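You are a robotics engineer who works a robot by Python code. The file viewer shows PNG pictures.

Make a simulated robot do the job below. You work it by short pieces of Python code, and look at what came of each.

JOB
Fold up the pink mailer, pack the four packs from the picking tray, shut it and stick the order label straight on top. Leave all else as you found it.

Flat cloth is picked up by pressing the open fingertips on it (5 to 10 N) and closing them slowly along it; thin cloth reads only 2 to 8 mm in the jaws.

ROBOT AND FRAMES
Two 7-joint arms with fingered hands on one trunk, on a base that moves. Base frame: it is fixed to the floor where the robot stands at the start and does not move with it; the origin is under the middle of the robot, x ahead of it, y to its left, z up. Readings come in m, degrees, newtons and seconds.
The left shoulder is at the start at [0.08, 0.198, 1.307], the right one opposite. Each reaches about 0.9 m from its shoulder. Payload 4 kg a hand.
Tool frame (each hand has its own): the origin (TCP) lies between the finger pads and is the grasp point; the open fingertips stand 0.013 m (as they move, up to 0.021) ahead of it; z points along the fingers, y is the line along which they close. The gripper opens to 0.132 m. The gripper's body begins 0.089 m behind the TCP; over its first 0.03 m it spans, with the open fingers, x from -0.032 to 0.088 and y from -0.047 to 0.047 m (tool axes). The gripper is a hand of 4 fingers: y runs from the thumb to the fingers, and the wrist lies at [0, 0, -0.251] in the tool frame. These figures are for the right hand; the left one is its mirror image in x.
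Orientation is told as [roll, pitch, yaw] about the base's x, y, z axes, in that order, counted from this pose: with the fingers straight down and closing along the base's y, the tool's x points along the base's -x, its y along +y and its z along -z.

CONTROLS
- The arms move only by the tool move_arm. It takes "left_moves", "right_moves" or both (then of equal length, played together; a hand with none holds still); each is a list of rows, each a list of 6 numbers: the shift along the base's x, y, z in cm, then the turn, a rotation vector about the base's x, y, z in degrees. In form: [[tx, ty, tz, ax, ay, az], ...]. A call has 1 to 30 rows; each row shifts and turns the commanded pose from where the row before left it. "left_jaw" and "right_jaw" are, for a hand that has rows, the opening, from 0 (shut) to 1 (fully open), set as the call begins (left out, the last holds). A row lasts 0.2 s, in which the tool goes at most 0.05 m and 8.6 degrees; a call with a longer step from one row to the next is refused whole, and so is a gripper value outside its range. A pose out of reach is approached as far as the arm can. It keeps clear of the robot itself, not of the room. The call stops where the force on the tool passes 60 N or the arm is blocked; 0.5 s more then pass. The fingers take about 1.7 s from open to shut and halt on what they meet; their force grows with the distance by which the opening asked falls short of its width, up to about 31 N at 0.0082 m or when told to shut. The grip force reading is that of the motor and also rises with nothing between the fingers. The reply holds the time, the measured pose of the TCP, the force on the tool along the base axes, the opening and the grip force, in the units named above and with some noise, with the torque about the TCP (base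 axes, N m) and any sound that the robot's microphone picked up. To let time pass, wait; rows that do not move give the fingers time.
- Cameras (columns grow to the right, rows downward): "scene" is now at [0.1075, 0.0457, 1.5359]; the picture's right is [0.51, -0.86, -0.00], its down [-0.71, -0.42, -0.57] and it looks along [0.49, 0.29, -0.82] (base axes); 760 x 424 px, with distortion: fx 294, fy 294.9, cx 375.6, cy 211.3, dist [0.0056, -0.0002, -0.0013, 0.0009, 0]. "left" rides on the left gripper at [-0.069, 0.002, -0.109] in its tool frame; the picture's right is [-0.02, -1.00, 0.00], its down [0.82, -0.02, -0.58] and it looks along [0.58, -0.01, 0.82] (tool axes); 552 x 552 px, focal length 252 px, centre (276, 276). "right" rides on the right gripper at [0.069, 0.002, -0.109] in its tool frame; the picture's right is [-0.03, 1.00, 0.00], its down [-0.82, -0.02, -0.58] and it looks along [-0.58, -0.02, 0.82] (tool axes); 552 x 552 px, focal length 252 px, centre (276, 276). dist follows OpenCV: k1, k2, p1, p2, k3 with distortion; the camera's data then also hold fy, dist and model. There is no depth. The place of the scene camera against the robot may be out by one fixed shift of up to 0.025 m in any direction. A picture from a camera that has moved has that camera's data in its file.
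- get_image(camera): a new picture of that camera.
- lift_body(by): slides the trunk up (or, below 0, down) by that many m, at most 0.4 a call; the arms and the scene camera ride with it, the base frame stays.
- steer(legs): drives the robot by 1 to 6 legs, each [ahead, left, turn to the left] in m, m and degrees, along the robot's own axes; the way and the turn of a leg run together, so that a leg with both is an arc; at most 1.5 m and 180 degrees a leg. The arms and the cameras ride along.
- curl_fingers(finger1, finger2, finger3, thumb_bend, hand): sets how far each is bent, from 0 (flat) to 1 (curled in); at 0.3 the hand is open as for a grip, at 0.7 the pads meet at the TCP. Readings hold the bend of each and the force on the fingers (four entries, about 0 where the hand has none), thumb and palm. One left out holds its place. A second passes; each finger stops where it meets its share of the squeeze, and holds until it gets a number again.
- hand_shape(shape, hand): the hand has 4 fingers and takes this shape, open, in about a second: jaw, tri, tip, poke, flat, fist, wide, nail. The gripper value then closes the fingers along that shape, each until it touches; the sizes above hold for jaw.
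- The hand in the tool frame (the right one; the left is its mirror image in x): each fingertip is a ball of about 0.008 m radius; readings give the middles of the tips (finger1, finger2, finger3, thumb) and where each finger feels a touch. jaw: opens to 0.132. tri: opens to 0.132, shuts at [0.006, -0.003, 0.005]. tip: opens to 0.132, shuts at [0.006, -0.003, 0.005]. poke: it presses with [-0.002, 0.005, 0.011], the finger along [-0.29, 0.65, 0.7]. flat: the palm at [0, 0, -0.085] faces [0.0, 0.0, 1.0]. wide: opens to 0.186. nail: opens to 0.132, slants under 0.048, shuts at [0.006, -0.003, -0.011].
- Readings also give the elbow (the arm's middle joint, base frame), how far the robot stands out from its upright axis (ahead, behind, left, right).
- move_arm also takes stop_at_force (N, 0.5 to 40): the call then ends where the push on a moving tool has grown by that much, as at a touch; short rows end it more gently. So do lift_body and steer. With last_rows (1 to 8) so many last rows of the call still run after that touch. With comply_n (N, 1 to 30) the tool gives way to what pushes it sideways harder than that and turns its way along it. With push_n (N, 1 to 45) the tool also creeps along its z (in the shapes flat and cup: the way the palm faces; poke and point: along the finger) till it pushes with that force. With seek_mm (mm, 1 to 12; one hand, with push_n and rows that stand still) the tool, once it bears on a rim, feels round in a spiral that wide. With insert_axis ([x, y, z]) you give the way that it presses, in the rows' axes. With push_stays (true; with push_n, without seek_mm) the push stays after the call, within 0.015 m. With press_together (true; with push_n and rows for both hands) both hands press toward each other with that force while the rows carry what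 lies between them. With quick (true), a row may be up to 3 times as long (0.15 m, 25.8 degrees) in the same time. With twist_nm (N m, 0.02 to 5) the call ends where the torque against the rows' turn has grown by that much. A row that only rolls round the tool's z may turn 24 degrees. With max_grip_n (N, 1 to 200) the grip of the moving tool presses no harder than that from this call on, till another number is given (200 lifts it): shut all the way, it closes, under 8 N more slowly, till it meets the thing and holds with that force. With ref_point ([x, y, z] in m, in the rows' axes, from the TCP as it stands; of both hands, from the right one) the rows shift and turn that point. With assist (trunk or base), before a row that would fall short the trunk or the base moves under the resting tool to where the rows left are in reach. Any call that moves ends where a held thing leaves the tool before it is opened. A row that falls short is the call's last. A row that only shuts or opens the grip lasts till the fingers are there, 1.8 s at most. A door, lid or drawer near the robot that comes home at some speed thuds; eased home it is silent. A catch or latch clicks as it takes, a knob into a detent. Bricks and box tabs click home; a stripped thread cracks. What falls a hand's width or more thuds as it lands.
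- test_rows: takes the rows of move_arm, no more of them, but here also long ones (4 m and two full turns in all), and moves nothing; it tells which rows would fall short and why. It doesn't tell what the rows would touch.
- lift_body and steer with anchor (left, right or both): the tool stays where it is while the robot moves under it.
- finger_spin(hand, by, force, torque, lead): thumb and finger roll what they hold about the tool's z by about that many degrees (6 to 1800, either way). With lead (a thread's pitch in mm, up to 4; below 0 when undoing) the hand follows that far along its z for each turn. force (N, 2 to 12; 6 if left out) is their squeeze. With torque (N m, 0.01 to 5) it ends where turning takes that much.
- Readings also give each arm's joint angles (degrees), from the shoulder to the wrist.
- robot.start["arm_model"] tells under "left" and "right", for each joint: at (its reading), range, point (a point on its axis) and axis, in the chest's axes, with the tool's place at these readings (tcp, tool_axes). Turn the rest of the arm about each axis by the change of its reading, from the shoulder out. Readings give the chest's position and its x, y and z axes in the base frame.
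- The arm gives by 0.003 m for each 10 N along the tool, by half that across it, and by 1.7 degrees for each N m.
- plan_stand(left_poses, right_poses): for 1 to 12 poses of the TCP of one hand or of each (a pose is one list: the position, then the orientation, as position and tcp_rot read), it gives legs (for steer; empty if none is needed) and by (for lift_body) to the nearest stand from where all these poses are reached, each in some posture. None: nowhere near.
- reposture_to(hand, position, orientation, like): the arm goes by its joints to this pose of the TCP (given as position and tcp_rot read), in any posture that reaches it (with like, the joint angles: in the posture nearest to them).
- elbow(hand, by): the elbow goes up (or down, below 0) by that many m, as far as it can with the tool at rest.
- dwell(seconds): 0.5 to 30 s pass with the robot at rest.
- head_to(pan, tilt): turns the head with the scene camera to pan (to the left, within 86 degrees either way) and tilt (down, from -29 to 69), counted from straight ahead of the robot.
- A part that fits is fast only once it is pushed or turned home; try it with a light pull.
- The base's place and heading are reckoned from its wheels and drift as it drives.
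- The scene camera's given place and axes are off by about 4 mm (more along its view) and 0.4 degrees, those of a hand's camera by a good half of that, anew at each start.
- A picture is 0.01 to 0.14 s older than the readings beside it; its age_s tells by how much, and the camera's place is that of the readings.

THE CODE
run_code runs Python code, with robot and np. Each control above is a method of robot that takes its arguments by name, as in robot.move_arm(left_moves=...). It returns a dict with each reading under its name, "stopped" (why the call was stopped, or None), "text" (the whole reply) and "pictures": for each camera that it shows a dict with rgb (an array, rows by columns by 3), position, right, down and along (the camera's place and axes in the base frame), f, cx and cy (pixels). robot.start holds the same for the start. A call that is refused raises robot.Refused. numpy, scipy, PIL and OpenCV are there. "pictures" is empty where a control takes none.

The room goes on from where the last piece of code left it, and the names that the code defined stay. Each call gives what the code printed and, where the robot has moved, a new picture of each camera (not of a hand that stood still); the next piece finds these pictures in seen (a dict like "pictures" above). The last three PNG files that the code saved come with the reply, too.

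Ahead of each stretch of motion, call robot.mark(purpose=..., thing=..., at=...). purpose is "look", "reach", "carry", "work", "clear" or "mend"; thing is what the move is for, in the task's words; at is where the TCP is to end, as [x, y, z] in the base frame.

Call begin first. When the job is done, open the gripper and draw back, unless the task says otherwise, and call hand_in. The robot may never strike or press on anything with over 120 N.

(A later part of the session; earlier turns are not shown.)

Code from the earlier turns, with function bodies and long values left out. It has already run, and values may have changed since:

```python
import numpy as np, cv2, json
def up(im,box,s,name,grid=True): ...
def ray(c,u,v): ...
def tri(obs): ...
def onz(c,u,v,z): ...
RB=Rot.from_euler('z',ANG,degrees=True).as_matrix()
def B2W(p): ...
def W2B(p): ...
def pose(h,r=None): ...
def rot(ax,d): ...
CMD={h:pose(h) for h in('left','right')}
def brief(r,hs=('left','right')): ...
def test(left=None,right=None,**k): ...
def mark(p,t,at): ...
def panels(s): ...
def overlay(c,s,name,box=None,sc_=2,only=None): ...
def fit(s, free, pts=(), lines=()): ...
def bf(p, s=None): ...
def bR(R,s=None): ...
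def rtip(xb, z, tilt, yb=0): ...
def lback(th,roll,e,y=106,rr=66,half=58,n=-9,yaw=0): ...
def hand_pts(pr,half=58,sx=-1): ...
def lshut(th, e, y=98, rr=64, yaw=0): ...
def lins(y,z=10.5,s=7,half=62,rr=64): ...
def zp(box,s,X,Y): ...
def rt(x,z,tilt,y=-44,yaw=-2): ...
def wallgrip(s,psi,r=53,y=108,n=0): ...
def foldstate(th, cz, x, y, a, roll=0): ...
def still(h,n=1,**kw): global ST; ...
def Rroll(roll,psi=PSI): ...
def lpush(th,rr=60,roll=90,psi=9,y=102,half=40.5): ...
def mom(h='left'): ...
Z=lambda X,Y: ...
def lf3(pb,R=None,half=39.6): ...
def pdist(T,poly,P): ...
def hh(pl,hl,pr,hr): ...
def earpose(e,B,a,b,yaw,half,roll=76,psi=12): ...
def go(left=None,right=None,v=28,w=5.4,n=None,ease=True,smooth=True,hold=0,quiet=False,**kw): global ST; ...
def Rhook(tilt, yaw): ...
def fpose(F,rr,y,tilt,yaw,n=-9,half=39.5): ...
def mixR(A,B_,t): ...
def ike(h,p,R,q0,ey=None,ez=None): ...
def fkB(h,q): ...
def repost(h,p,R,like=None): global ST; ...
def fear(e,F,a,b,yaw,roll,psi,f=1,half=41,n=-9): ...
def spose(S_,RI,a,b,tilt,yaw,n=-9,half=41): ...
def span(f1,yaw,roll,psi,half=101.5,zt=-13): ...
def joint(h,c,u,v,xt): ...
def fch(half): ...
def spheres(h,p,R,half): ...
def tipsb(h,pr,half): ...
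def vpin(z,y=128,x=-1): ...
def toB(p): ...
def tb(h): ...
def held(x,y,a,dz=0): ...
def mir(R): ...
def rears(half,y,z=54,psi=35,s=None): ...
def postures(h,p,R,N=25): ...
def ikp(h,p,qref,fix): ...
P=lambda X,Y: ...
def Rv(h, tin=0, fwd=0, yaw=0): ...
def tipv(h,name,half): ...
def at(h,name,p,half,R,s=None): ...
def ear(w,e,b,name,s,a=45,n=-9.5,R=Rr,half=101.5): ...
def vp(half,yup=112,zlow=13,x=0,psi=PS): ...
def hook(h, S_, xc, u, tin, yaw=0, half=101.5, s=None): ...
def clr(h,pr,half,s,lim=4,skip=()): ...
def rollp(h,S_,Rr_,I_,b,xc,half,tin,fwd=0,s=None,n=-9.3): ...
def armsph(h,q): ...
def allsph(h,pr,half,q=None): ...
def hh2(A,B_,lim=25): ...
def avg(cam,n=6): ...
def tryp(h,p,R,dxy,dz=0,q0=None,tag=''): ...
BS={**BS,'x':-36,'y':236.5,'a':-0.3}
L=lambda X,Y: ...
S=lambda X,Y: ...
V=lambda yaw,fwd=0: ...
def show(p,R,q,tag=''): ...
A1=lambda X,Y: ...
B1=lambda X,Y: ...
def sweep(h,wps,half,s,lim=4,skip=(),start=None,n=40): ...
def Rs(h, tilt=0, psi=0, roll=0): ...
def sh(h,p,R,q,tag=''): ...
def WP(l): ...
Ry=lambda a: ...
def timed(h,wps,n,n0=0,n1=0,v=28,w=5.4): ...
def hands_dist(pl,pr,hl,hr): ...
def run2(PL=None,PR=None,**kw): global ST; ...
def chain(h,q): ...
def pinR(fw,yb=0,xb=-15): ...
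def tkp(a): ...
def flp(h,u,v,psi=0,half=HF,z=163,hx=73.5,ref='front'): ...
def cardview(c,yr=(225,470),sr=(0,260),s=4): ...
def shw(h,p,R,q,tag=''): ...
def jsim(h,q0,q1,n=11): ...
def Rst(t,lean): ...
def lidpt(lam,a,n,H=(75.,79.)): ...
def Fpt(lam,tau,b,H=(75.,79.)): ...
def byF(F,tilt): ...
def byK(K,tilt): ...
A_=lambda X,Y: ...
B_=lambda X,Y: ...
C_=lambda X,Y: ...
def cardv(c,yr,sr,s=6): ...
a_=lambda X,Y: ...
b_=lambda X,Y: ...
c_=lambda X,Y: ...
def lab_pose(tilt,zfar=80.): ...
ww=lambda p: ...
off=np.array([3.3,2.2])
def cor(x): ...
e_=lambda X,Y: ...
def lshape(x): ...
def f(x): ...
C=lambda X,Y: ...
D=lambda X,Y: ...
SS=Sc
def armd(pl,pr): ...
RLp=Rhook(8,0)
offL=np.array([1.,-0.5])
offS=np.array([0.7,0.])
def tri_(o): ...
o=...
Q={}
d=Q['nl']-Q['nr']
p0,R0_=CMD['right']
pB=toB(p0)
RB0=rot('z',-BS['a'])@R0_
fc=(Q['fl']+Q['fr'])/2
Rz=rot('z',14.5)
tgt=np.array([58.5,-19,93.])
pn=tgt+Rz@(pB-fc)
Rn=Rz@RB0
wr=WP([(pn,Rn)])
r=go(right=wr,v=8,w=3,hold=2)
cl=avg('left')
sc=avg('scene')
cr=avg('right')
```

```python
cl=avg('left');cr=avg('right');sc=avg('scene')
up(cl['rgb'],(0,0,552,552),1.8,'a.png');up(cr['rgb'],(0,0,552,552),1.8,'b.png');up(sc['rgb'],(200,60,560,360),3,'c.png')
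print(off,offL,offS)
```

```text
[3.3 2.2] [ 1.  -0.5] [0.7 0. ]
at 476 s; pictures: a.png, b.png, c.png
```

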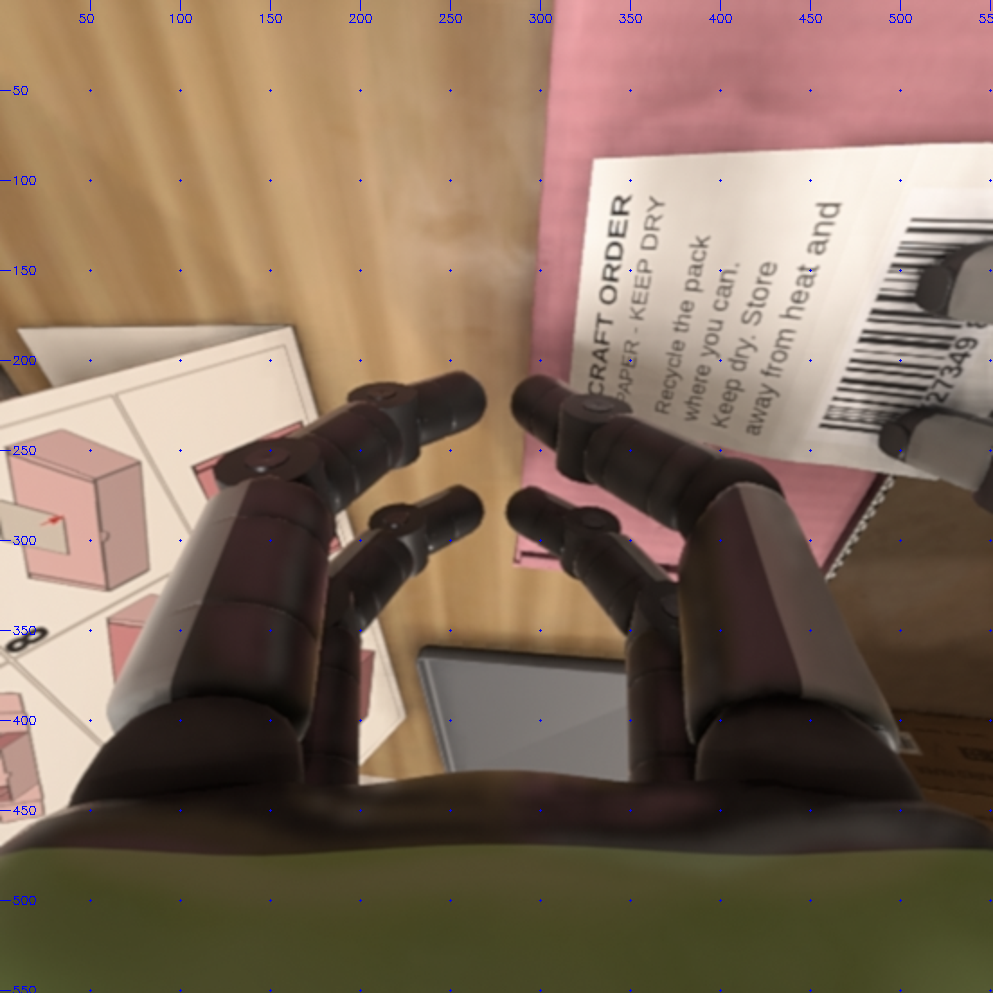

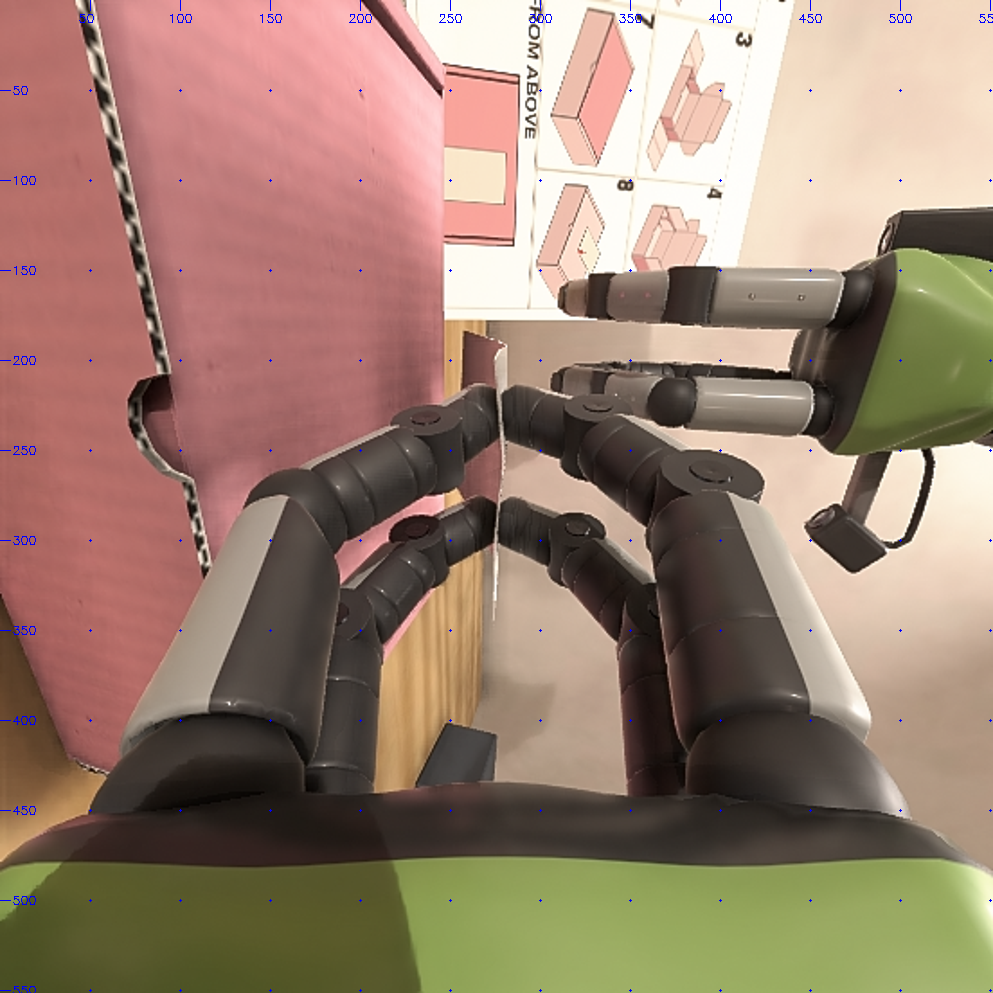

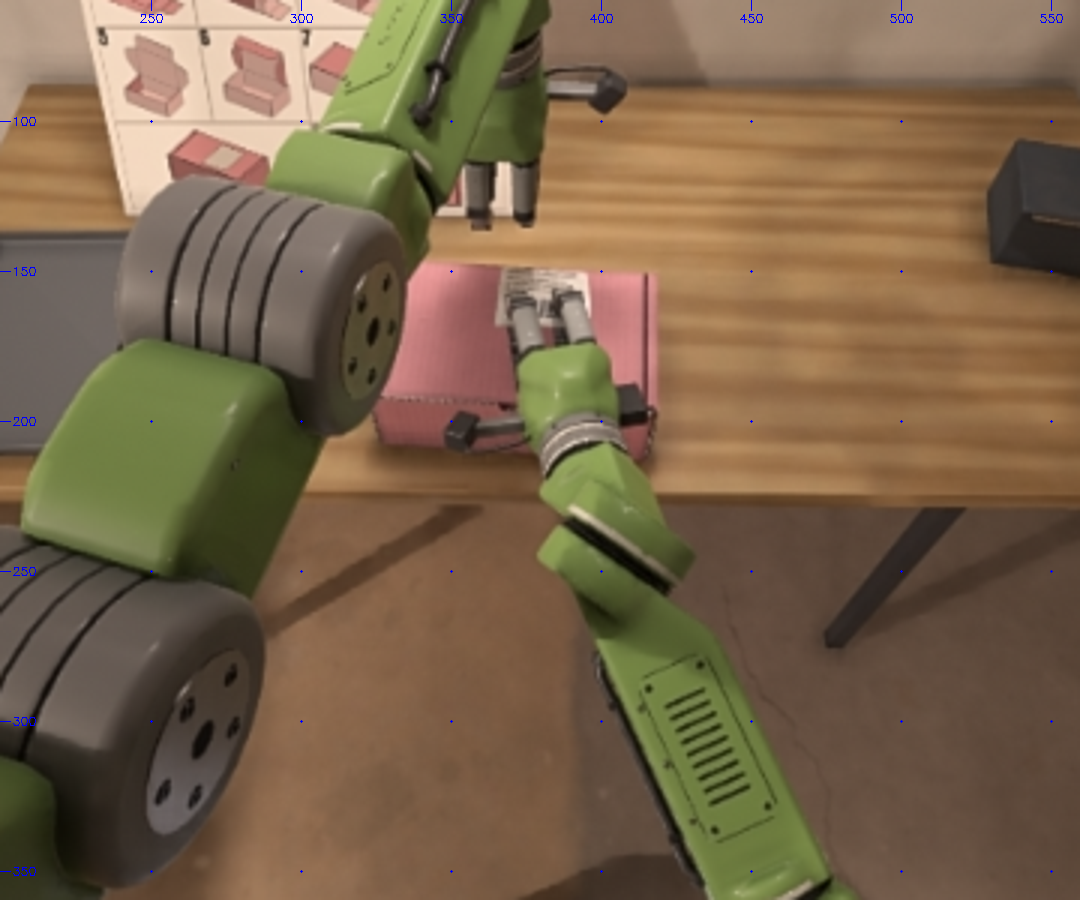

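```python
from scipy.ndimage import map_coordinates
def edgefit(im,p0,p1,ch,w=5,n=40):
    p0=np.array(p0,float);p1=np.array(p1,float);d=(p1-p0)/np.linalg.norm(p1-p0);nn=np.array([-d[1],d[0]])
    g=im.astype(float)@np.array(ch,float);out=[]
    for t in np.linspace(0,1,n):
        s=np.arange(-w,w+.01,.25);P=(p0+(p1-p0)*t)[None]+s[:,None]*nn
        v=np.mean([map_coordinates(g,[(P+k*d)[:,1],(P+k*d)[:,0]],order=1) for k in(-1,0,1)],0)
        dv=np.abs(np.gradient(v));dv=np.maximum(dv-dv.max()*.5,0);out.append((P*dv[:,None]).sum(0)/dv.sum())
    return np.array(out)
def onB(c,uv,z,o=(0,0)):
    zw=B2W([0,0,z])[2]
    return np.array([toB(W2B(onz(c,u-o[0],v-o[1],zw))) for u,v in uv])
E_far=edgefit(cl['rgb'],(328.5,92),(317,205),(0,1,0),4)
E_back=edgefit(cl['rgb'],(307,5),(296,195),(0,0,1),5)
E_side=edgefit(cl['rgb'],(335,87),(545,79),(0,1,0),5)
E_side2=edgefit(cl['rgb'],(440,254),(500,265),(0,1,0),4,12)
for nm,E,z in(('far',E_far,93),('back',E_back,80)):
    P=onB(cl,E,z,offL);k=np.polyfit(P[:,1],P[:,0],1);print(nm,'x at y=-19',np.polyval(k,-19).round(1),'yaw',(-np.degrees(np.arctan(k[0]))).round(2),'res',np.std(P[:,0]-np.polyval(k,P[:,1])).round(2),P[[0,-1]].round(1))
# side edge: which plane y=const / yaw
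o_=toB(W2B(cl['position']));print('cam',o_)
for z0,z1 in((93,134),):
    for e in E_side[::5]:
        oo,dd=ray(cl,e[0]-offL[0],e[1]-offL[1]);dB=rot('z',-BS['a'])@RB.T@dd
        print(e.round(1),(o_+dB*(-57.5-o_[1])/dB[1]).round(1))
print()
for e in E_side2[::3]:
    oo,dd=ray(cl,e[0]-offL[0],e[1]-offL[1]);dB=rot('z',-BS['a'])@RB.T@dd
    print(e.round(1),(o_+dB*(19.5-o_[1])/dB[1]).round(1))
up(sc['rgb'],(350,135,410,185),16,'c.png')
tb('right');tb('left')
```

```text
far x at y=-19 59.9 yaw 0.92 res 0.09 [[ 60.3 -56.1  93. ]
 [ 59.3   5.   93. ]]
back x at y=-19 75.2 yaw 0.23 res 0.16 [[ 75.5 -90.9  80. ]
 [ 74.7   3.5  80. ]]
cam [ 64.5171 -52.8703 260.3   ]
[335.   87.5] [ 58.3 -57.5 111.2]
[361.9  86.4] [ 48.7 -57.5 131.7]
[388.9  85.1] [ 41.8 -57.5 147.8]
[415.8  83.9] [ 36.4 -57.5 159.7]
[442.7  82.8] [ 32.1 -57.5 168.7]
[469.6  81.5] [ 28.9 -57.5 176.9]
[496.5  80.3] [ 26.1 -57.5 183.2]
[523.4  79.3] [ 23.4 -57.5 187.9]

[439.7 255.9] [-13.8  19.5 121.5]
[456.3 257.6] [-22.9  19.5 121.8]
[472.8 259.6] [-31.6  19.5 122.3]
[489.2 262.2] [-39.7  19.5 123.6]
  f1 [-33.3  -0.6 140.6] [-34.3  -1.2 136.2]
  f2 [-26.2 -36.3 138.6] [-26.4 -36.  133.7]
  f3 [-27.8 -36.2 127.8] [-27.3 -35.9 132.7]
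  th [-36.6  -0.5 129.7] [-35.1   0.6 134.3]
  f1 [ 88.7  -3.6 148.6] None
  f2 [ 88.5  32.8 148.4] None
  f3 [ 66.   33.1 145.9] None
  th [ 67.1  -3.  145.8] None
at 476 s; pictures: c.png
```

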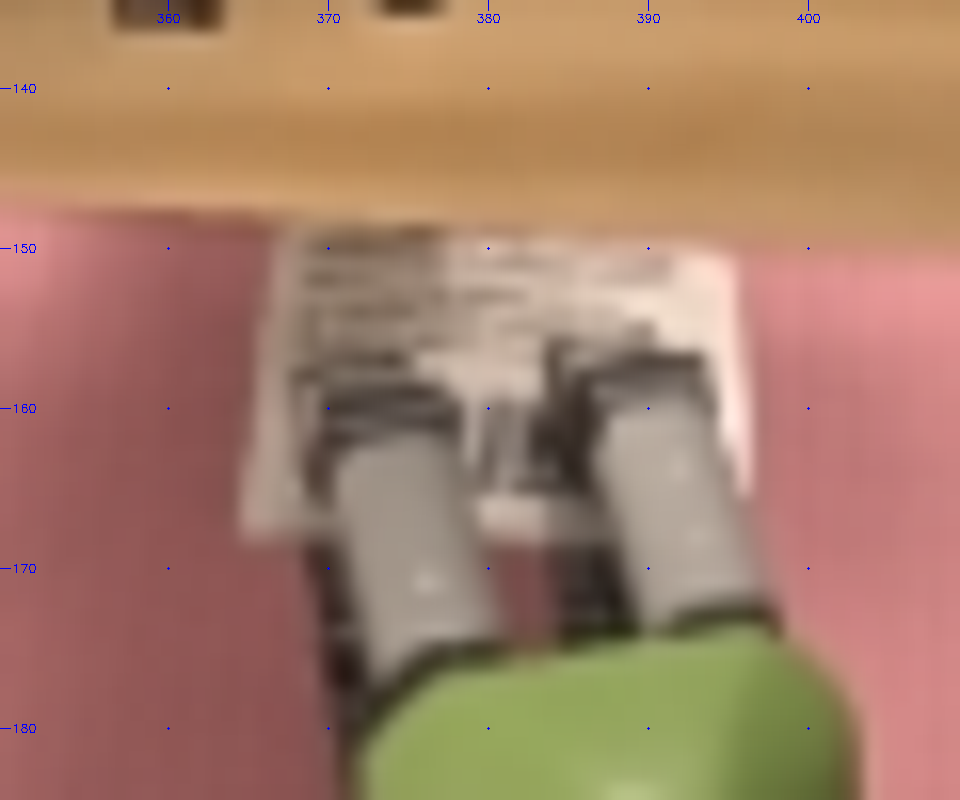

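```python
up(cr['rgb'],(225,165,305,285),9,'b.png')
def rayB(c,u,v,o):
    oo,dd=ray(c,u-o[0],v-o[1]);return toB(W2B(oo)),rot('z',-BS['a'])@RB.T@dd
for (a,b) in(((257.5,187),(257.3,212)),((257,252),(256,276))):
    E=edgefit(cr['rgb'],a,b,(0,1,0),3,6)
    for e in E:
        o_,d_=rayB(cr,*e,off);n_=np.array([1,np.tan(np.radians(.92)),0]);t_=(np.array([59.9,-19,0])-o_)@n_/(d_@n_);print('far',e.round(1),(o_+d_*t_).round(1))
for (a,b) in(((246.5,60),(246,170)),((246,182),(245.5,214))):
    E=edgefit(cr['rgb'],a,b,(0,1,0),3,5)
    for e in E:
        o_,d_=rayB(cr,*e,off);t_=(75-o_[0])/d_[0];print('back',e.round(1),(o_+d_*t_).round(1))
```

```text
far [256.7 187. ] [59.4 15.1 92.1]
far [256.5 192. ] [59.4 11.1 92. ]
far [256.5 197. ] [59.5  7.1 91.9]
far [256.5 202. ] [59.5  3.1 91.9]
far [256.5 207. ] [59.6 -1.  91.9]
far [256. 212.] [59.7 -5.2 91.5]
far [257.5 252. ] [ 60.3 -40.8  92.9]
far [258.4 256.9] [ 60.3 -45.4  93.8]
far [257.5 261.6] [ 60.4 -50.1  92.9]
far [257.8 266.5] [ 60.5 -54.8  93.2]
far [253.7 271.1] [ 60.6 -59.9  89.2]
far [256.4 276. ] [ 60.6 -64.6  91.9]
back [246.4  60. ] [ 75.  106.1  78. ]
back [246.5  87.5] [75.  88.5 77.8]
back [246.2 115. ] [75.  69.8 77.4]
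back [246.4 142.5] [75.  49.8 77.4]
back [246.3 170. ] [75.  28.3 77.1]
back [246.5 182. ] [75.  18.4 77.2]
back [246.5 190. ] [75.  11.6 77.1]
back [246.5 198. ] [75.   4.7 77.1]
back [246.5 206. ] [75.  -2.4 77. ]
back [246.5 214. ] [75.  -9.6 76.9]
at 476 s; pictures: b.png
```

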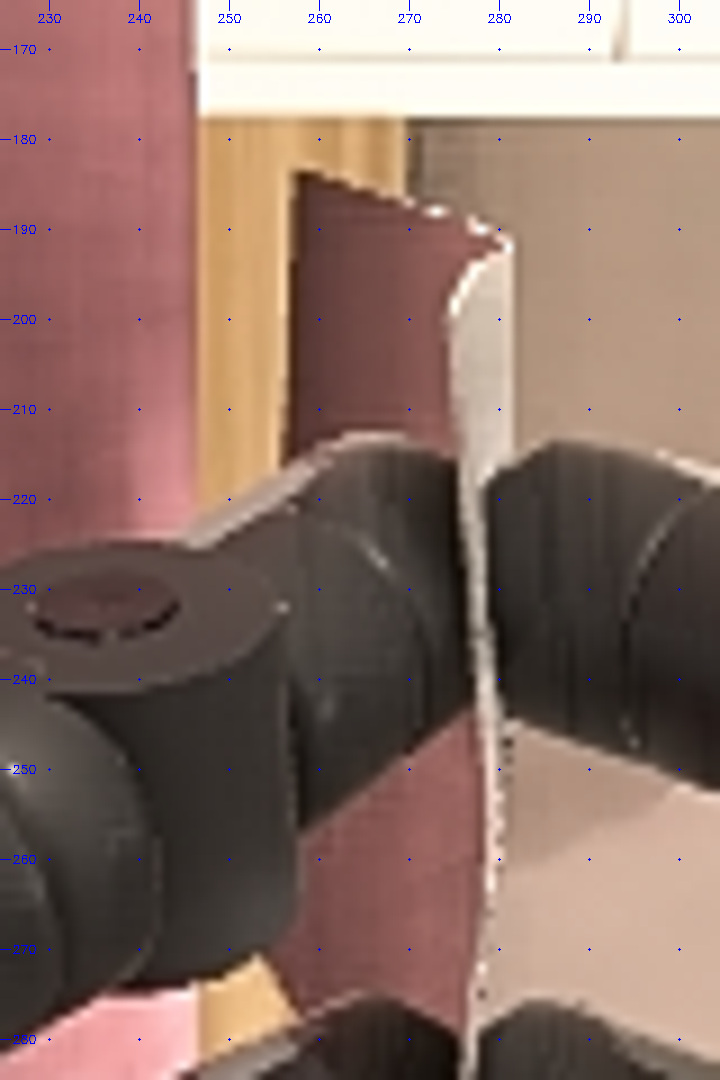

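```python
pf=np.array([59.5,-19.5,92.])
Rz=rot('z',-0.7)
pn2=pf+Rz@(pn-pf)+[-1,0.3,-13.5];Rn2=Rz@Rn
print(pn,pn2)
RLq=Rhook(10,0)
def tcp_for(tip,R,half=11.3,name='out'): return np.array(tip,float)-R@tipv('left',name,half)
print(tipv('left','out',11.3))
pL1=tcp_for([51,-19,116],RLq);pL2=tcp_for([50,-19,86],RLq)
print(pL1,pL2)
print(sweep('right',WP([(pn2,Rn2)]),6,SS,8))
for pL in (pL1,pL2):
    print(armd(WP([(pL,RLq)])[0],WP([(pn2,Rn2)])[0]),hands_dist(WP([(pL,RLq)])[0],WP([(pn2,Rn2)])[0],11.3,6))
test(left=WP([(pL1,RLq),(pL2,RLq)]),right=WP([(pn2,Rn2)]))
for nm,p,r_ in spheres('left',*WP([(pL2,RLq)])[0],11.3):
    q=toB(p)
    if q[2]<170 and q[0]<62: print(nm,q.round(0),r_)
```

```text
[-33.119  -19.5358 134.2533] [-34.1125 -18.1042 120.7533]
[  0.  -11.3   5. ]
[ 61.2601 -19.     122.8863] [ 60.2601 -19.      92.8863]
{'f3m|F-': 5, 'f3m|Lid-': 5, 'f3m|Tk-': 5, 'f3m|F+': 6, 'thm|F-': 6, 'thm|Lid-': 7, 'f3m|Tk+': 6, 'thm|Tk-': 7, 'thm|F+': 7, 'thm|Tk+': 7}
(200, [-220.0, 273.0, 337.0], [-251.0, 177.0, 164.0], [-20.0, 53.0, 26.0, 20.0, 32.0, -109.0, 51.0], [-27.0, -12.0, 17.0, 102.0, -19.0, -41.0, 40.0], np.float64(0.0)) (31, 'thm', 'f2d')
(184, [-222.0, 274.0, 318.0], [-240.0, 179.0, 161.0], [-20.0, 53.0, 23.0, 21.0, 30.0, -105.0, 49.0], [-27.0, -12.0, 17.0, 102.0, -19.0, -41.0, 40.0], np.float64(0.0)) (19, 'thm', 'f2T')
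5 rows: every row is in reach
left fingertips at the last pose, as now bent (base frame): [[0.431, 0.562, 0.89], [0.422, 0.597, 0.89], [0.401, 0.591, 0.886], [0.41, 0.556, 0.886]]
right fingertips at the last pose, as now bent (base frame): [[0.32, 0.573, 0.927], [0.336, 0.541, 0.926], [0.334, 0.54, 0.915], [0.317, 0.572, 0.917]]
f3p [ 15.  -1. 169.] 10.0
f3p [ 14.  -1. 161.] 10.0
f3p [ 14.  -1. 153.] 10.0
f3p [ 13.  -1. 145.] 10.0
f3p [ 13.  -1. 138.] 10.0
f3m [ 13.  -1. 130.] 10.0
f3m [ 16.  -1. 125.] 9.75
f3m [ 19.  -1. 120.] 9.5
f3m [ 22.  -1. 115.] 9.25
f3m [ 25.  -1. 110.] 9.0
f3m [ 28.  -1. 105.] 8.75
f3d [ 31.  -1. 100.] 8.5
f3d [34. -1. 98.] 8.416666666666666
f3d [37. -1. 95.] 8.333333333333334
f3d [40. -1. 93.] 8.25
f3d [44. -1. 91.] 8.166666666666666
f3d [47. -1. 88.] 8.083333333333334
f3T [50. -1. 86.] 8
thp [ 15. -37. 169.] 10.0
thp [ 14. -37. 161.] 10.0
thp [ 14. -37. 153.] 10.0
thp [ 13. -37. 145.] 10.0
thp [ 13. -37. 138.] 10.0
thm [ 13. -37. 130.] 10.0
thm [ 16. -37. 125.] 9.75
thm [ 19. -37. 120.] 9.5
thm [ 22. -37. 115.] 9.25
thm [ 25. -37. 110.] 9.0
thm [ 28. -37. 105.] 8.75
thd [ 31. -37. 100.] 8.5
thd [ 34. -37.  98.] 8.416666666666666
thd [ 37. -37.  95.] 8.333333333333334
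thd [ 40. -37.  93.] 8.25
thd [ 44. -37.  91.] 8.166666666666666
thd [ 47. -37.  88.] 8.083333333333334
thT [ 50. -37.  86.] 8
at 476 s; pictures: scene
```

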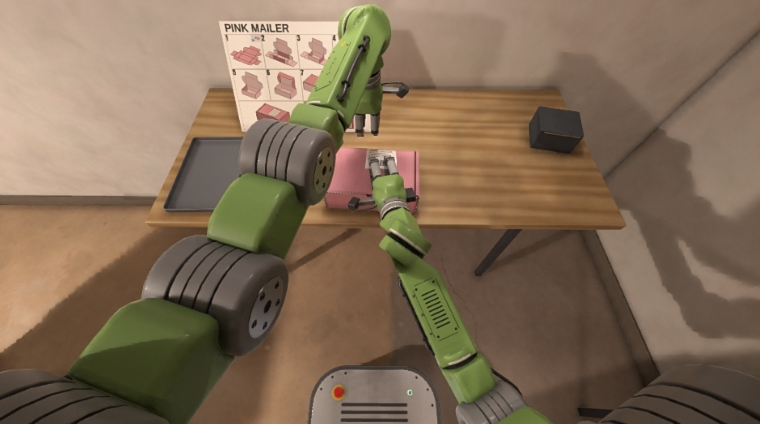

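```python
mark('carry','order label',bf(pn2))
r=go(left=WP([(pL1,RLq)]),right=WP([(pn2,Rn2)]),n=7,hold=1)
cl=avg('left');cr=avg('right');sc=avg('scene')
up(cl['rgb'],(200,0,552,352),2.8,'a.png');up(cr['rgb'],(160,100,400,340),4,'b.png');up(sc['rgb'],(330,110,440,220),8,'c.png')
```

```text
t 478.2 stopped: None
  left p [ 14.7 195.8 123.2] z [ 0.18 -0.01 -0.98] y [ 0.98 -0.07  0.18] F [0.  0.4 0. ] M [ 0.02 -0.03 -0.01] gap 0.0059 ff [0.1, 0.1, 0.1, 0.0, 0.0, 0.0] q [-20.6, 52.7, 26.5, 21.0, 32.6, -110.1, 52.2]
  right p [-78.3 206.7 121.5] z [ 0.96  0.17 -0.24] y [0.24 0.04 0.97] F [ 0.1 -0.4 -0.2] M [ 0.01 -0.01  0.  ] gap 0.0 ff [12.0, 8.8, 8.8, 0.1, 11.5, 0.0] q [-26.8, -12.8, 18.3, 102.4, -17.7, -41.7, 38.5]
  > right_touch: [[0.0189, 0.0022, 0.0038], [-0.0184, 0.0002, 0.004], [-0.0176, -0.0012, 0.0044], [0.02, 0.001, 0.0039]]
  > left joints allow a turn about the tool's z of: [220.0, -120.0]
  > right joints allow a turn about the tool's z of: [130.0, -210.0]
  > stops so far: 2
at 478 s; pictures: scene, right, left, a.png, b.png, c.png
```

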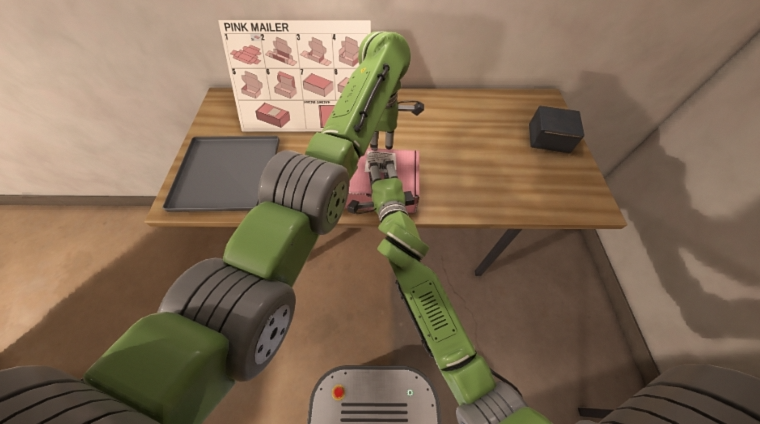

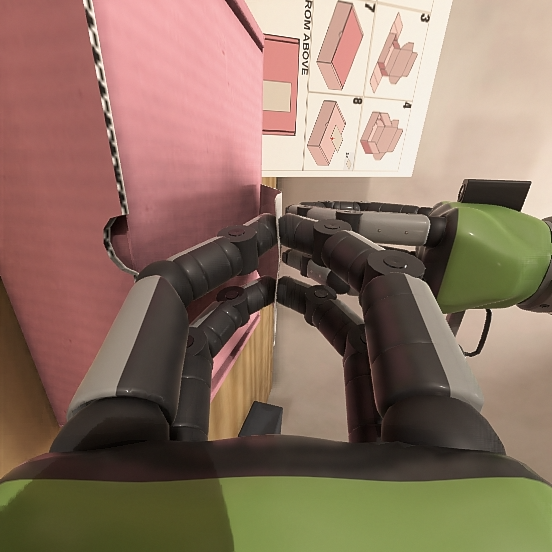

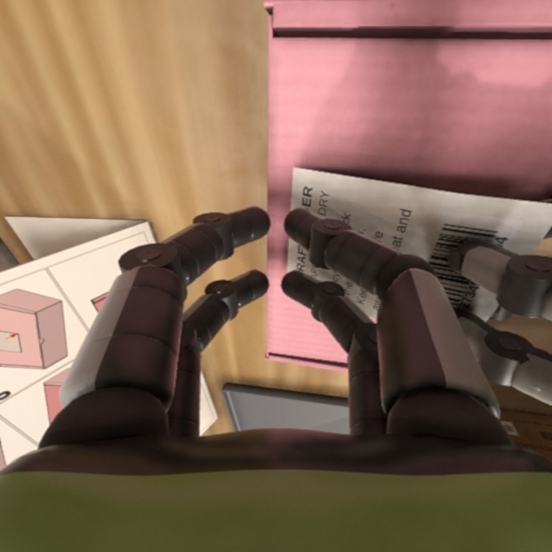

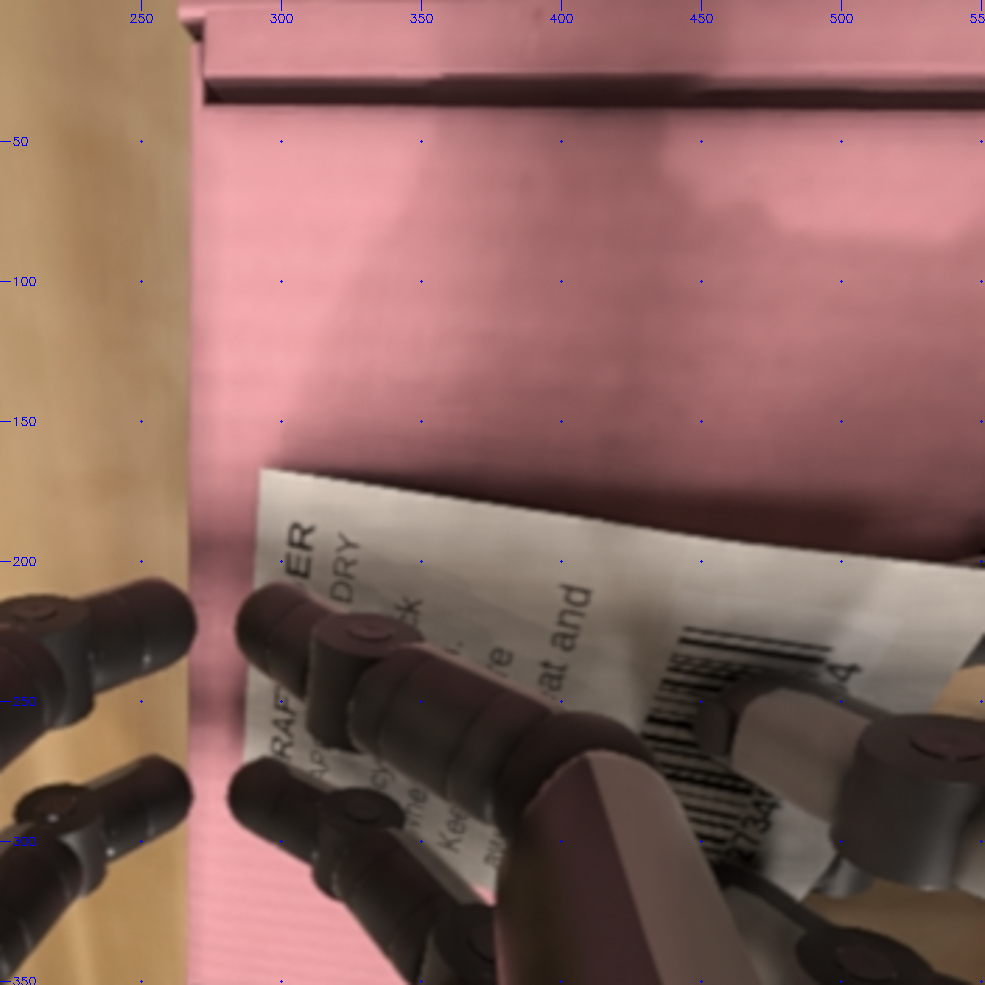

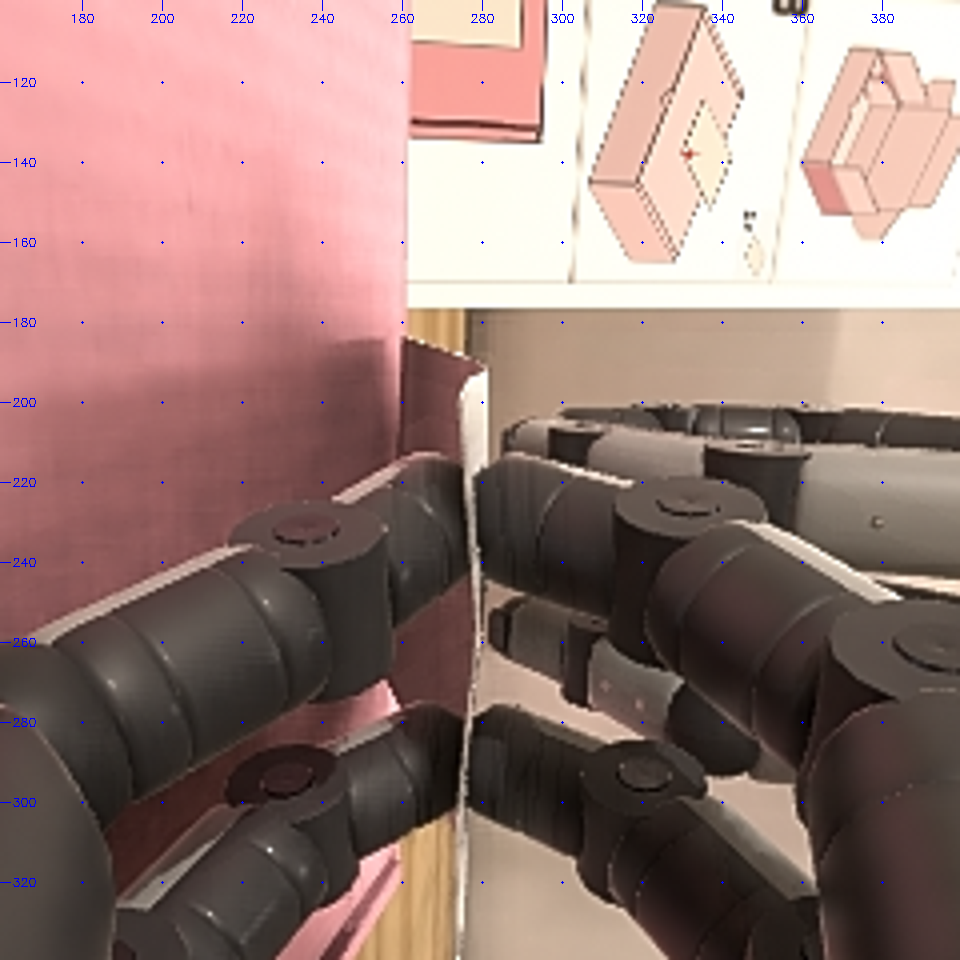

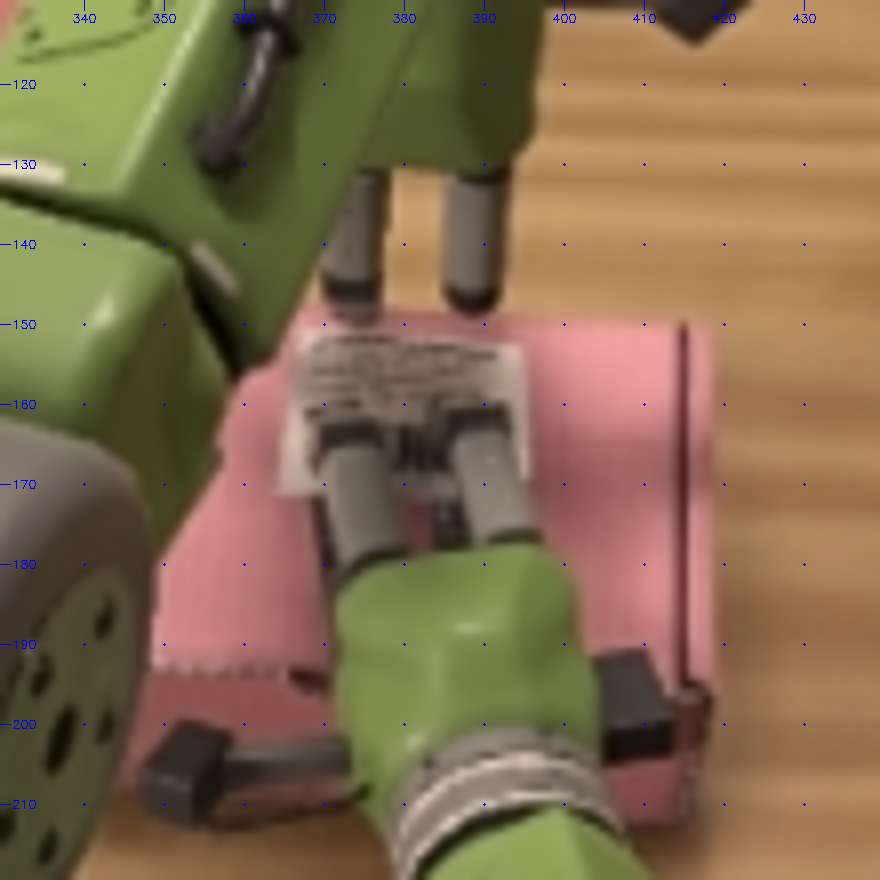

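```python
E_far=np.vstack([edgefit(cl['rgb'],(292.5,170),(290.5,204),(0,1,0),3,10),edgefit(cl['rgb'],(288,245),(286.8,268),(0,1,0),3,8)])
E_back=np.vstack([edgefit(cl['rgb'],(267.3,45),(267,180),(0,0,1),4,20),edgefit(cl['rgb'],(266.7,310),(266.5,348),(0,0,1),4,8)])
for nm,E,z in(('far',E_far,81),('back',E_back,80)):
    P=onB(cl,E,z,offL);k=np.polyfit(P[:,1],P[:,0],1);print(nm,'x at y=-19',np.polyval(k,-19).round(1),'yaw',(-np.degrees(np.arctan(k[0]))).round(2),'res',np.std(P[:,0]-np.polyval(k,P[:,1])).round(2),P[[0,-1]].round(1))
print('corner',onB(cl,[(292.6,166.8)],81,offL),'lid right edge',onB(cl,[(272,36.5),(400,37.5),(550,38.5)],80,offL).round(1), 'left',onB(cl,[(266,352)],80,offL).round(1))
print(toB(W2B(cl['position'])))
E=edgefit(cr['rgb'],(260,187),(259.5,212),(0,1,0),3,6)
for e in E:
    o_,d_=rayB(cr,*e,off);t_=(60-o_[0])/d_[0];print('far',e.round(1),(o_+d_*t_).round(1))
E=edgefit(cr['rgb'],(261.5,60),(261,170),(0,0,1),3,4)
for e in E:
    o_,d_=rayB(cr,*e,off);t_=(75-o_[0])/d_[0];print('back',e.round(1),(o_+d_*t_).round(1))
up(cr['rgb'],(240,170,300,230),14,'b.png')
```

```text
far x at y=-19 59.9 yaw -0.08 res 0.08 [[ 59.9 -57.2  81. ]
 [ 59.9   9.6  81. ]]
back x at y=-19 74.5 yaw -0.09 res 0.13 [[  74.6 -110.    80. ]
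 [  74.7  103.2   80. ]]
corner [[ 59.8666 -58.8595  81.    ]] lid right edge [[  72.7 -112.8   80. ]
 [  17.7 -112.6   80. ]
 [ -38.8 -112.4   80. ]] left [[ 75.2 109.2  80. ]]
[ 42.8776 -90.8442 231.6   ]
far [259.5 187. ] [60.  15.2 81.5]
far [259.5 192. ] [60.  11.3 81.5]
far [259.5 197. ] [60.   7.3 81.5]
far [259.5 202. ] [60.   3.3 81.5]
far [259.5 207. ] [60.  -0.8 81.6]
far [259.5 212. ] [60.  -5.  81.6]
back [262.8  60. ] [ 75.  105.1  78.5]
back [262.4  96.7] [75.  81.9 78.5]
back [261.9 133.3] [75.  56.5 78.3]
back [261.5 170. ] [75.  28.6 78.2]
at 478 s; pictures: b.png
```

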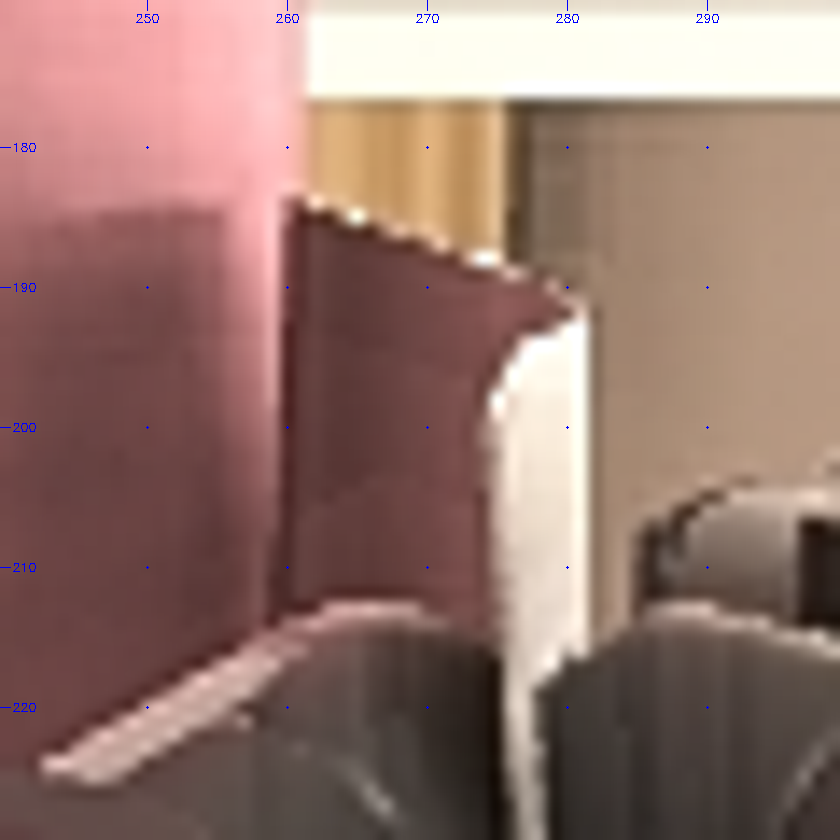

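```python
pL2=tcp_for([50,-20,86.5],RLq)
pn3=pn2+[-2.5,0,-0.5]
mark('work','order label',bf(pL2))
r=go(left=WP([(pL2,RLq)]),right=WP([(pn3,Rn2)]),n=7,hold=2)
tb('left')
cl=avg('left');cr=avg('right');sc=avg('scene')
up(cl['rgb'],(200,0,552,352),2.8,'a.png');up(cr['rgb'],(160,100,400,340),4,'b.png');up(sc['rgb'],(330,110,440,220),8,'c.png')
```

```text
t 480.1 stopped: None
  left p [ 14.4 196.   95.5] z [ 0.18 -0.01 -0.98] y [ 0.98 -0.07  0.18] F [-0.  -0.9  4.1] M [-0.03  0.02  0.03] gap 0.0059 ff [0.0, 0.0, 1.0, 0.1, 2.8, 0.0] q [-20.7, 52.1, 23.6, 21.5, 30.6, -105.9, 50.3]
  right p [-82.5 207.6 121.4] z [ 0.96  0.17 -0.24] y [0.24 0.04 0.97] F [ 0.8  0.4 -0.2] M [-0.02 -0.02  0.01] gap 0.0 ff [11.4, 8.7, 8.7, 0.0, 11.8, 0.0] q [-27.2, -13.1, 18.3, 102.7, -18.0, -41.7, 38.9]
  > left_mean force: [-0.02, 0.1, 4.06]
  > left_touch: [-, -, [0.0183, -0.015, 0.0112], [-0.022, -0.0108, 0.0134]]
  > right_mean force: [0.47, 0.74, -0.33]
  > right_touch: [[0.0189, 0.001, 0.0042], [-0.0188, 0.0003, 0.0042], [-0.0177, -0.0003, 0.0041], [0.0192, 0.0008, 0.0051]]
  > left joints allow a turn about the tool's z of: [220.0, -120.0]
  > right joints allow a turn about the tool's z of: [130.0, -210.0]
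  > stops so far: 2
  f1 [ 72.  -40.4  92. ] None
  f2 [71.9 -4.  91.9] None
  f3 [49.5 -3.7 88.5] [47.4 -3.7 81.8]
  th [ 50.7 -40.4  89.9] [ 52.  -44.   80.4]
at 480 s; pictures: scene, right, left, a.png, b.png, c.png
```

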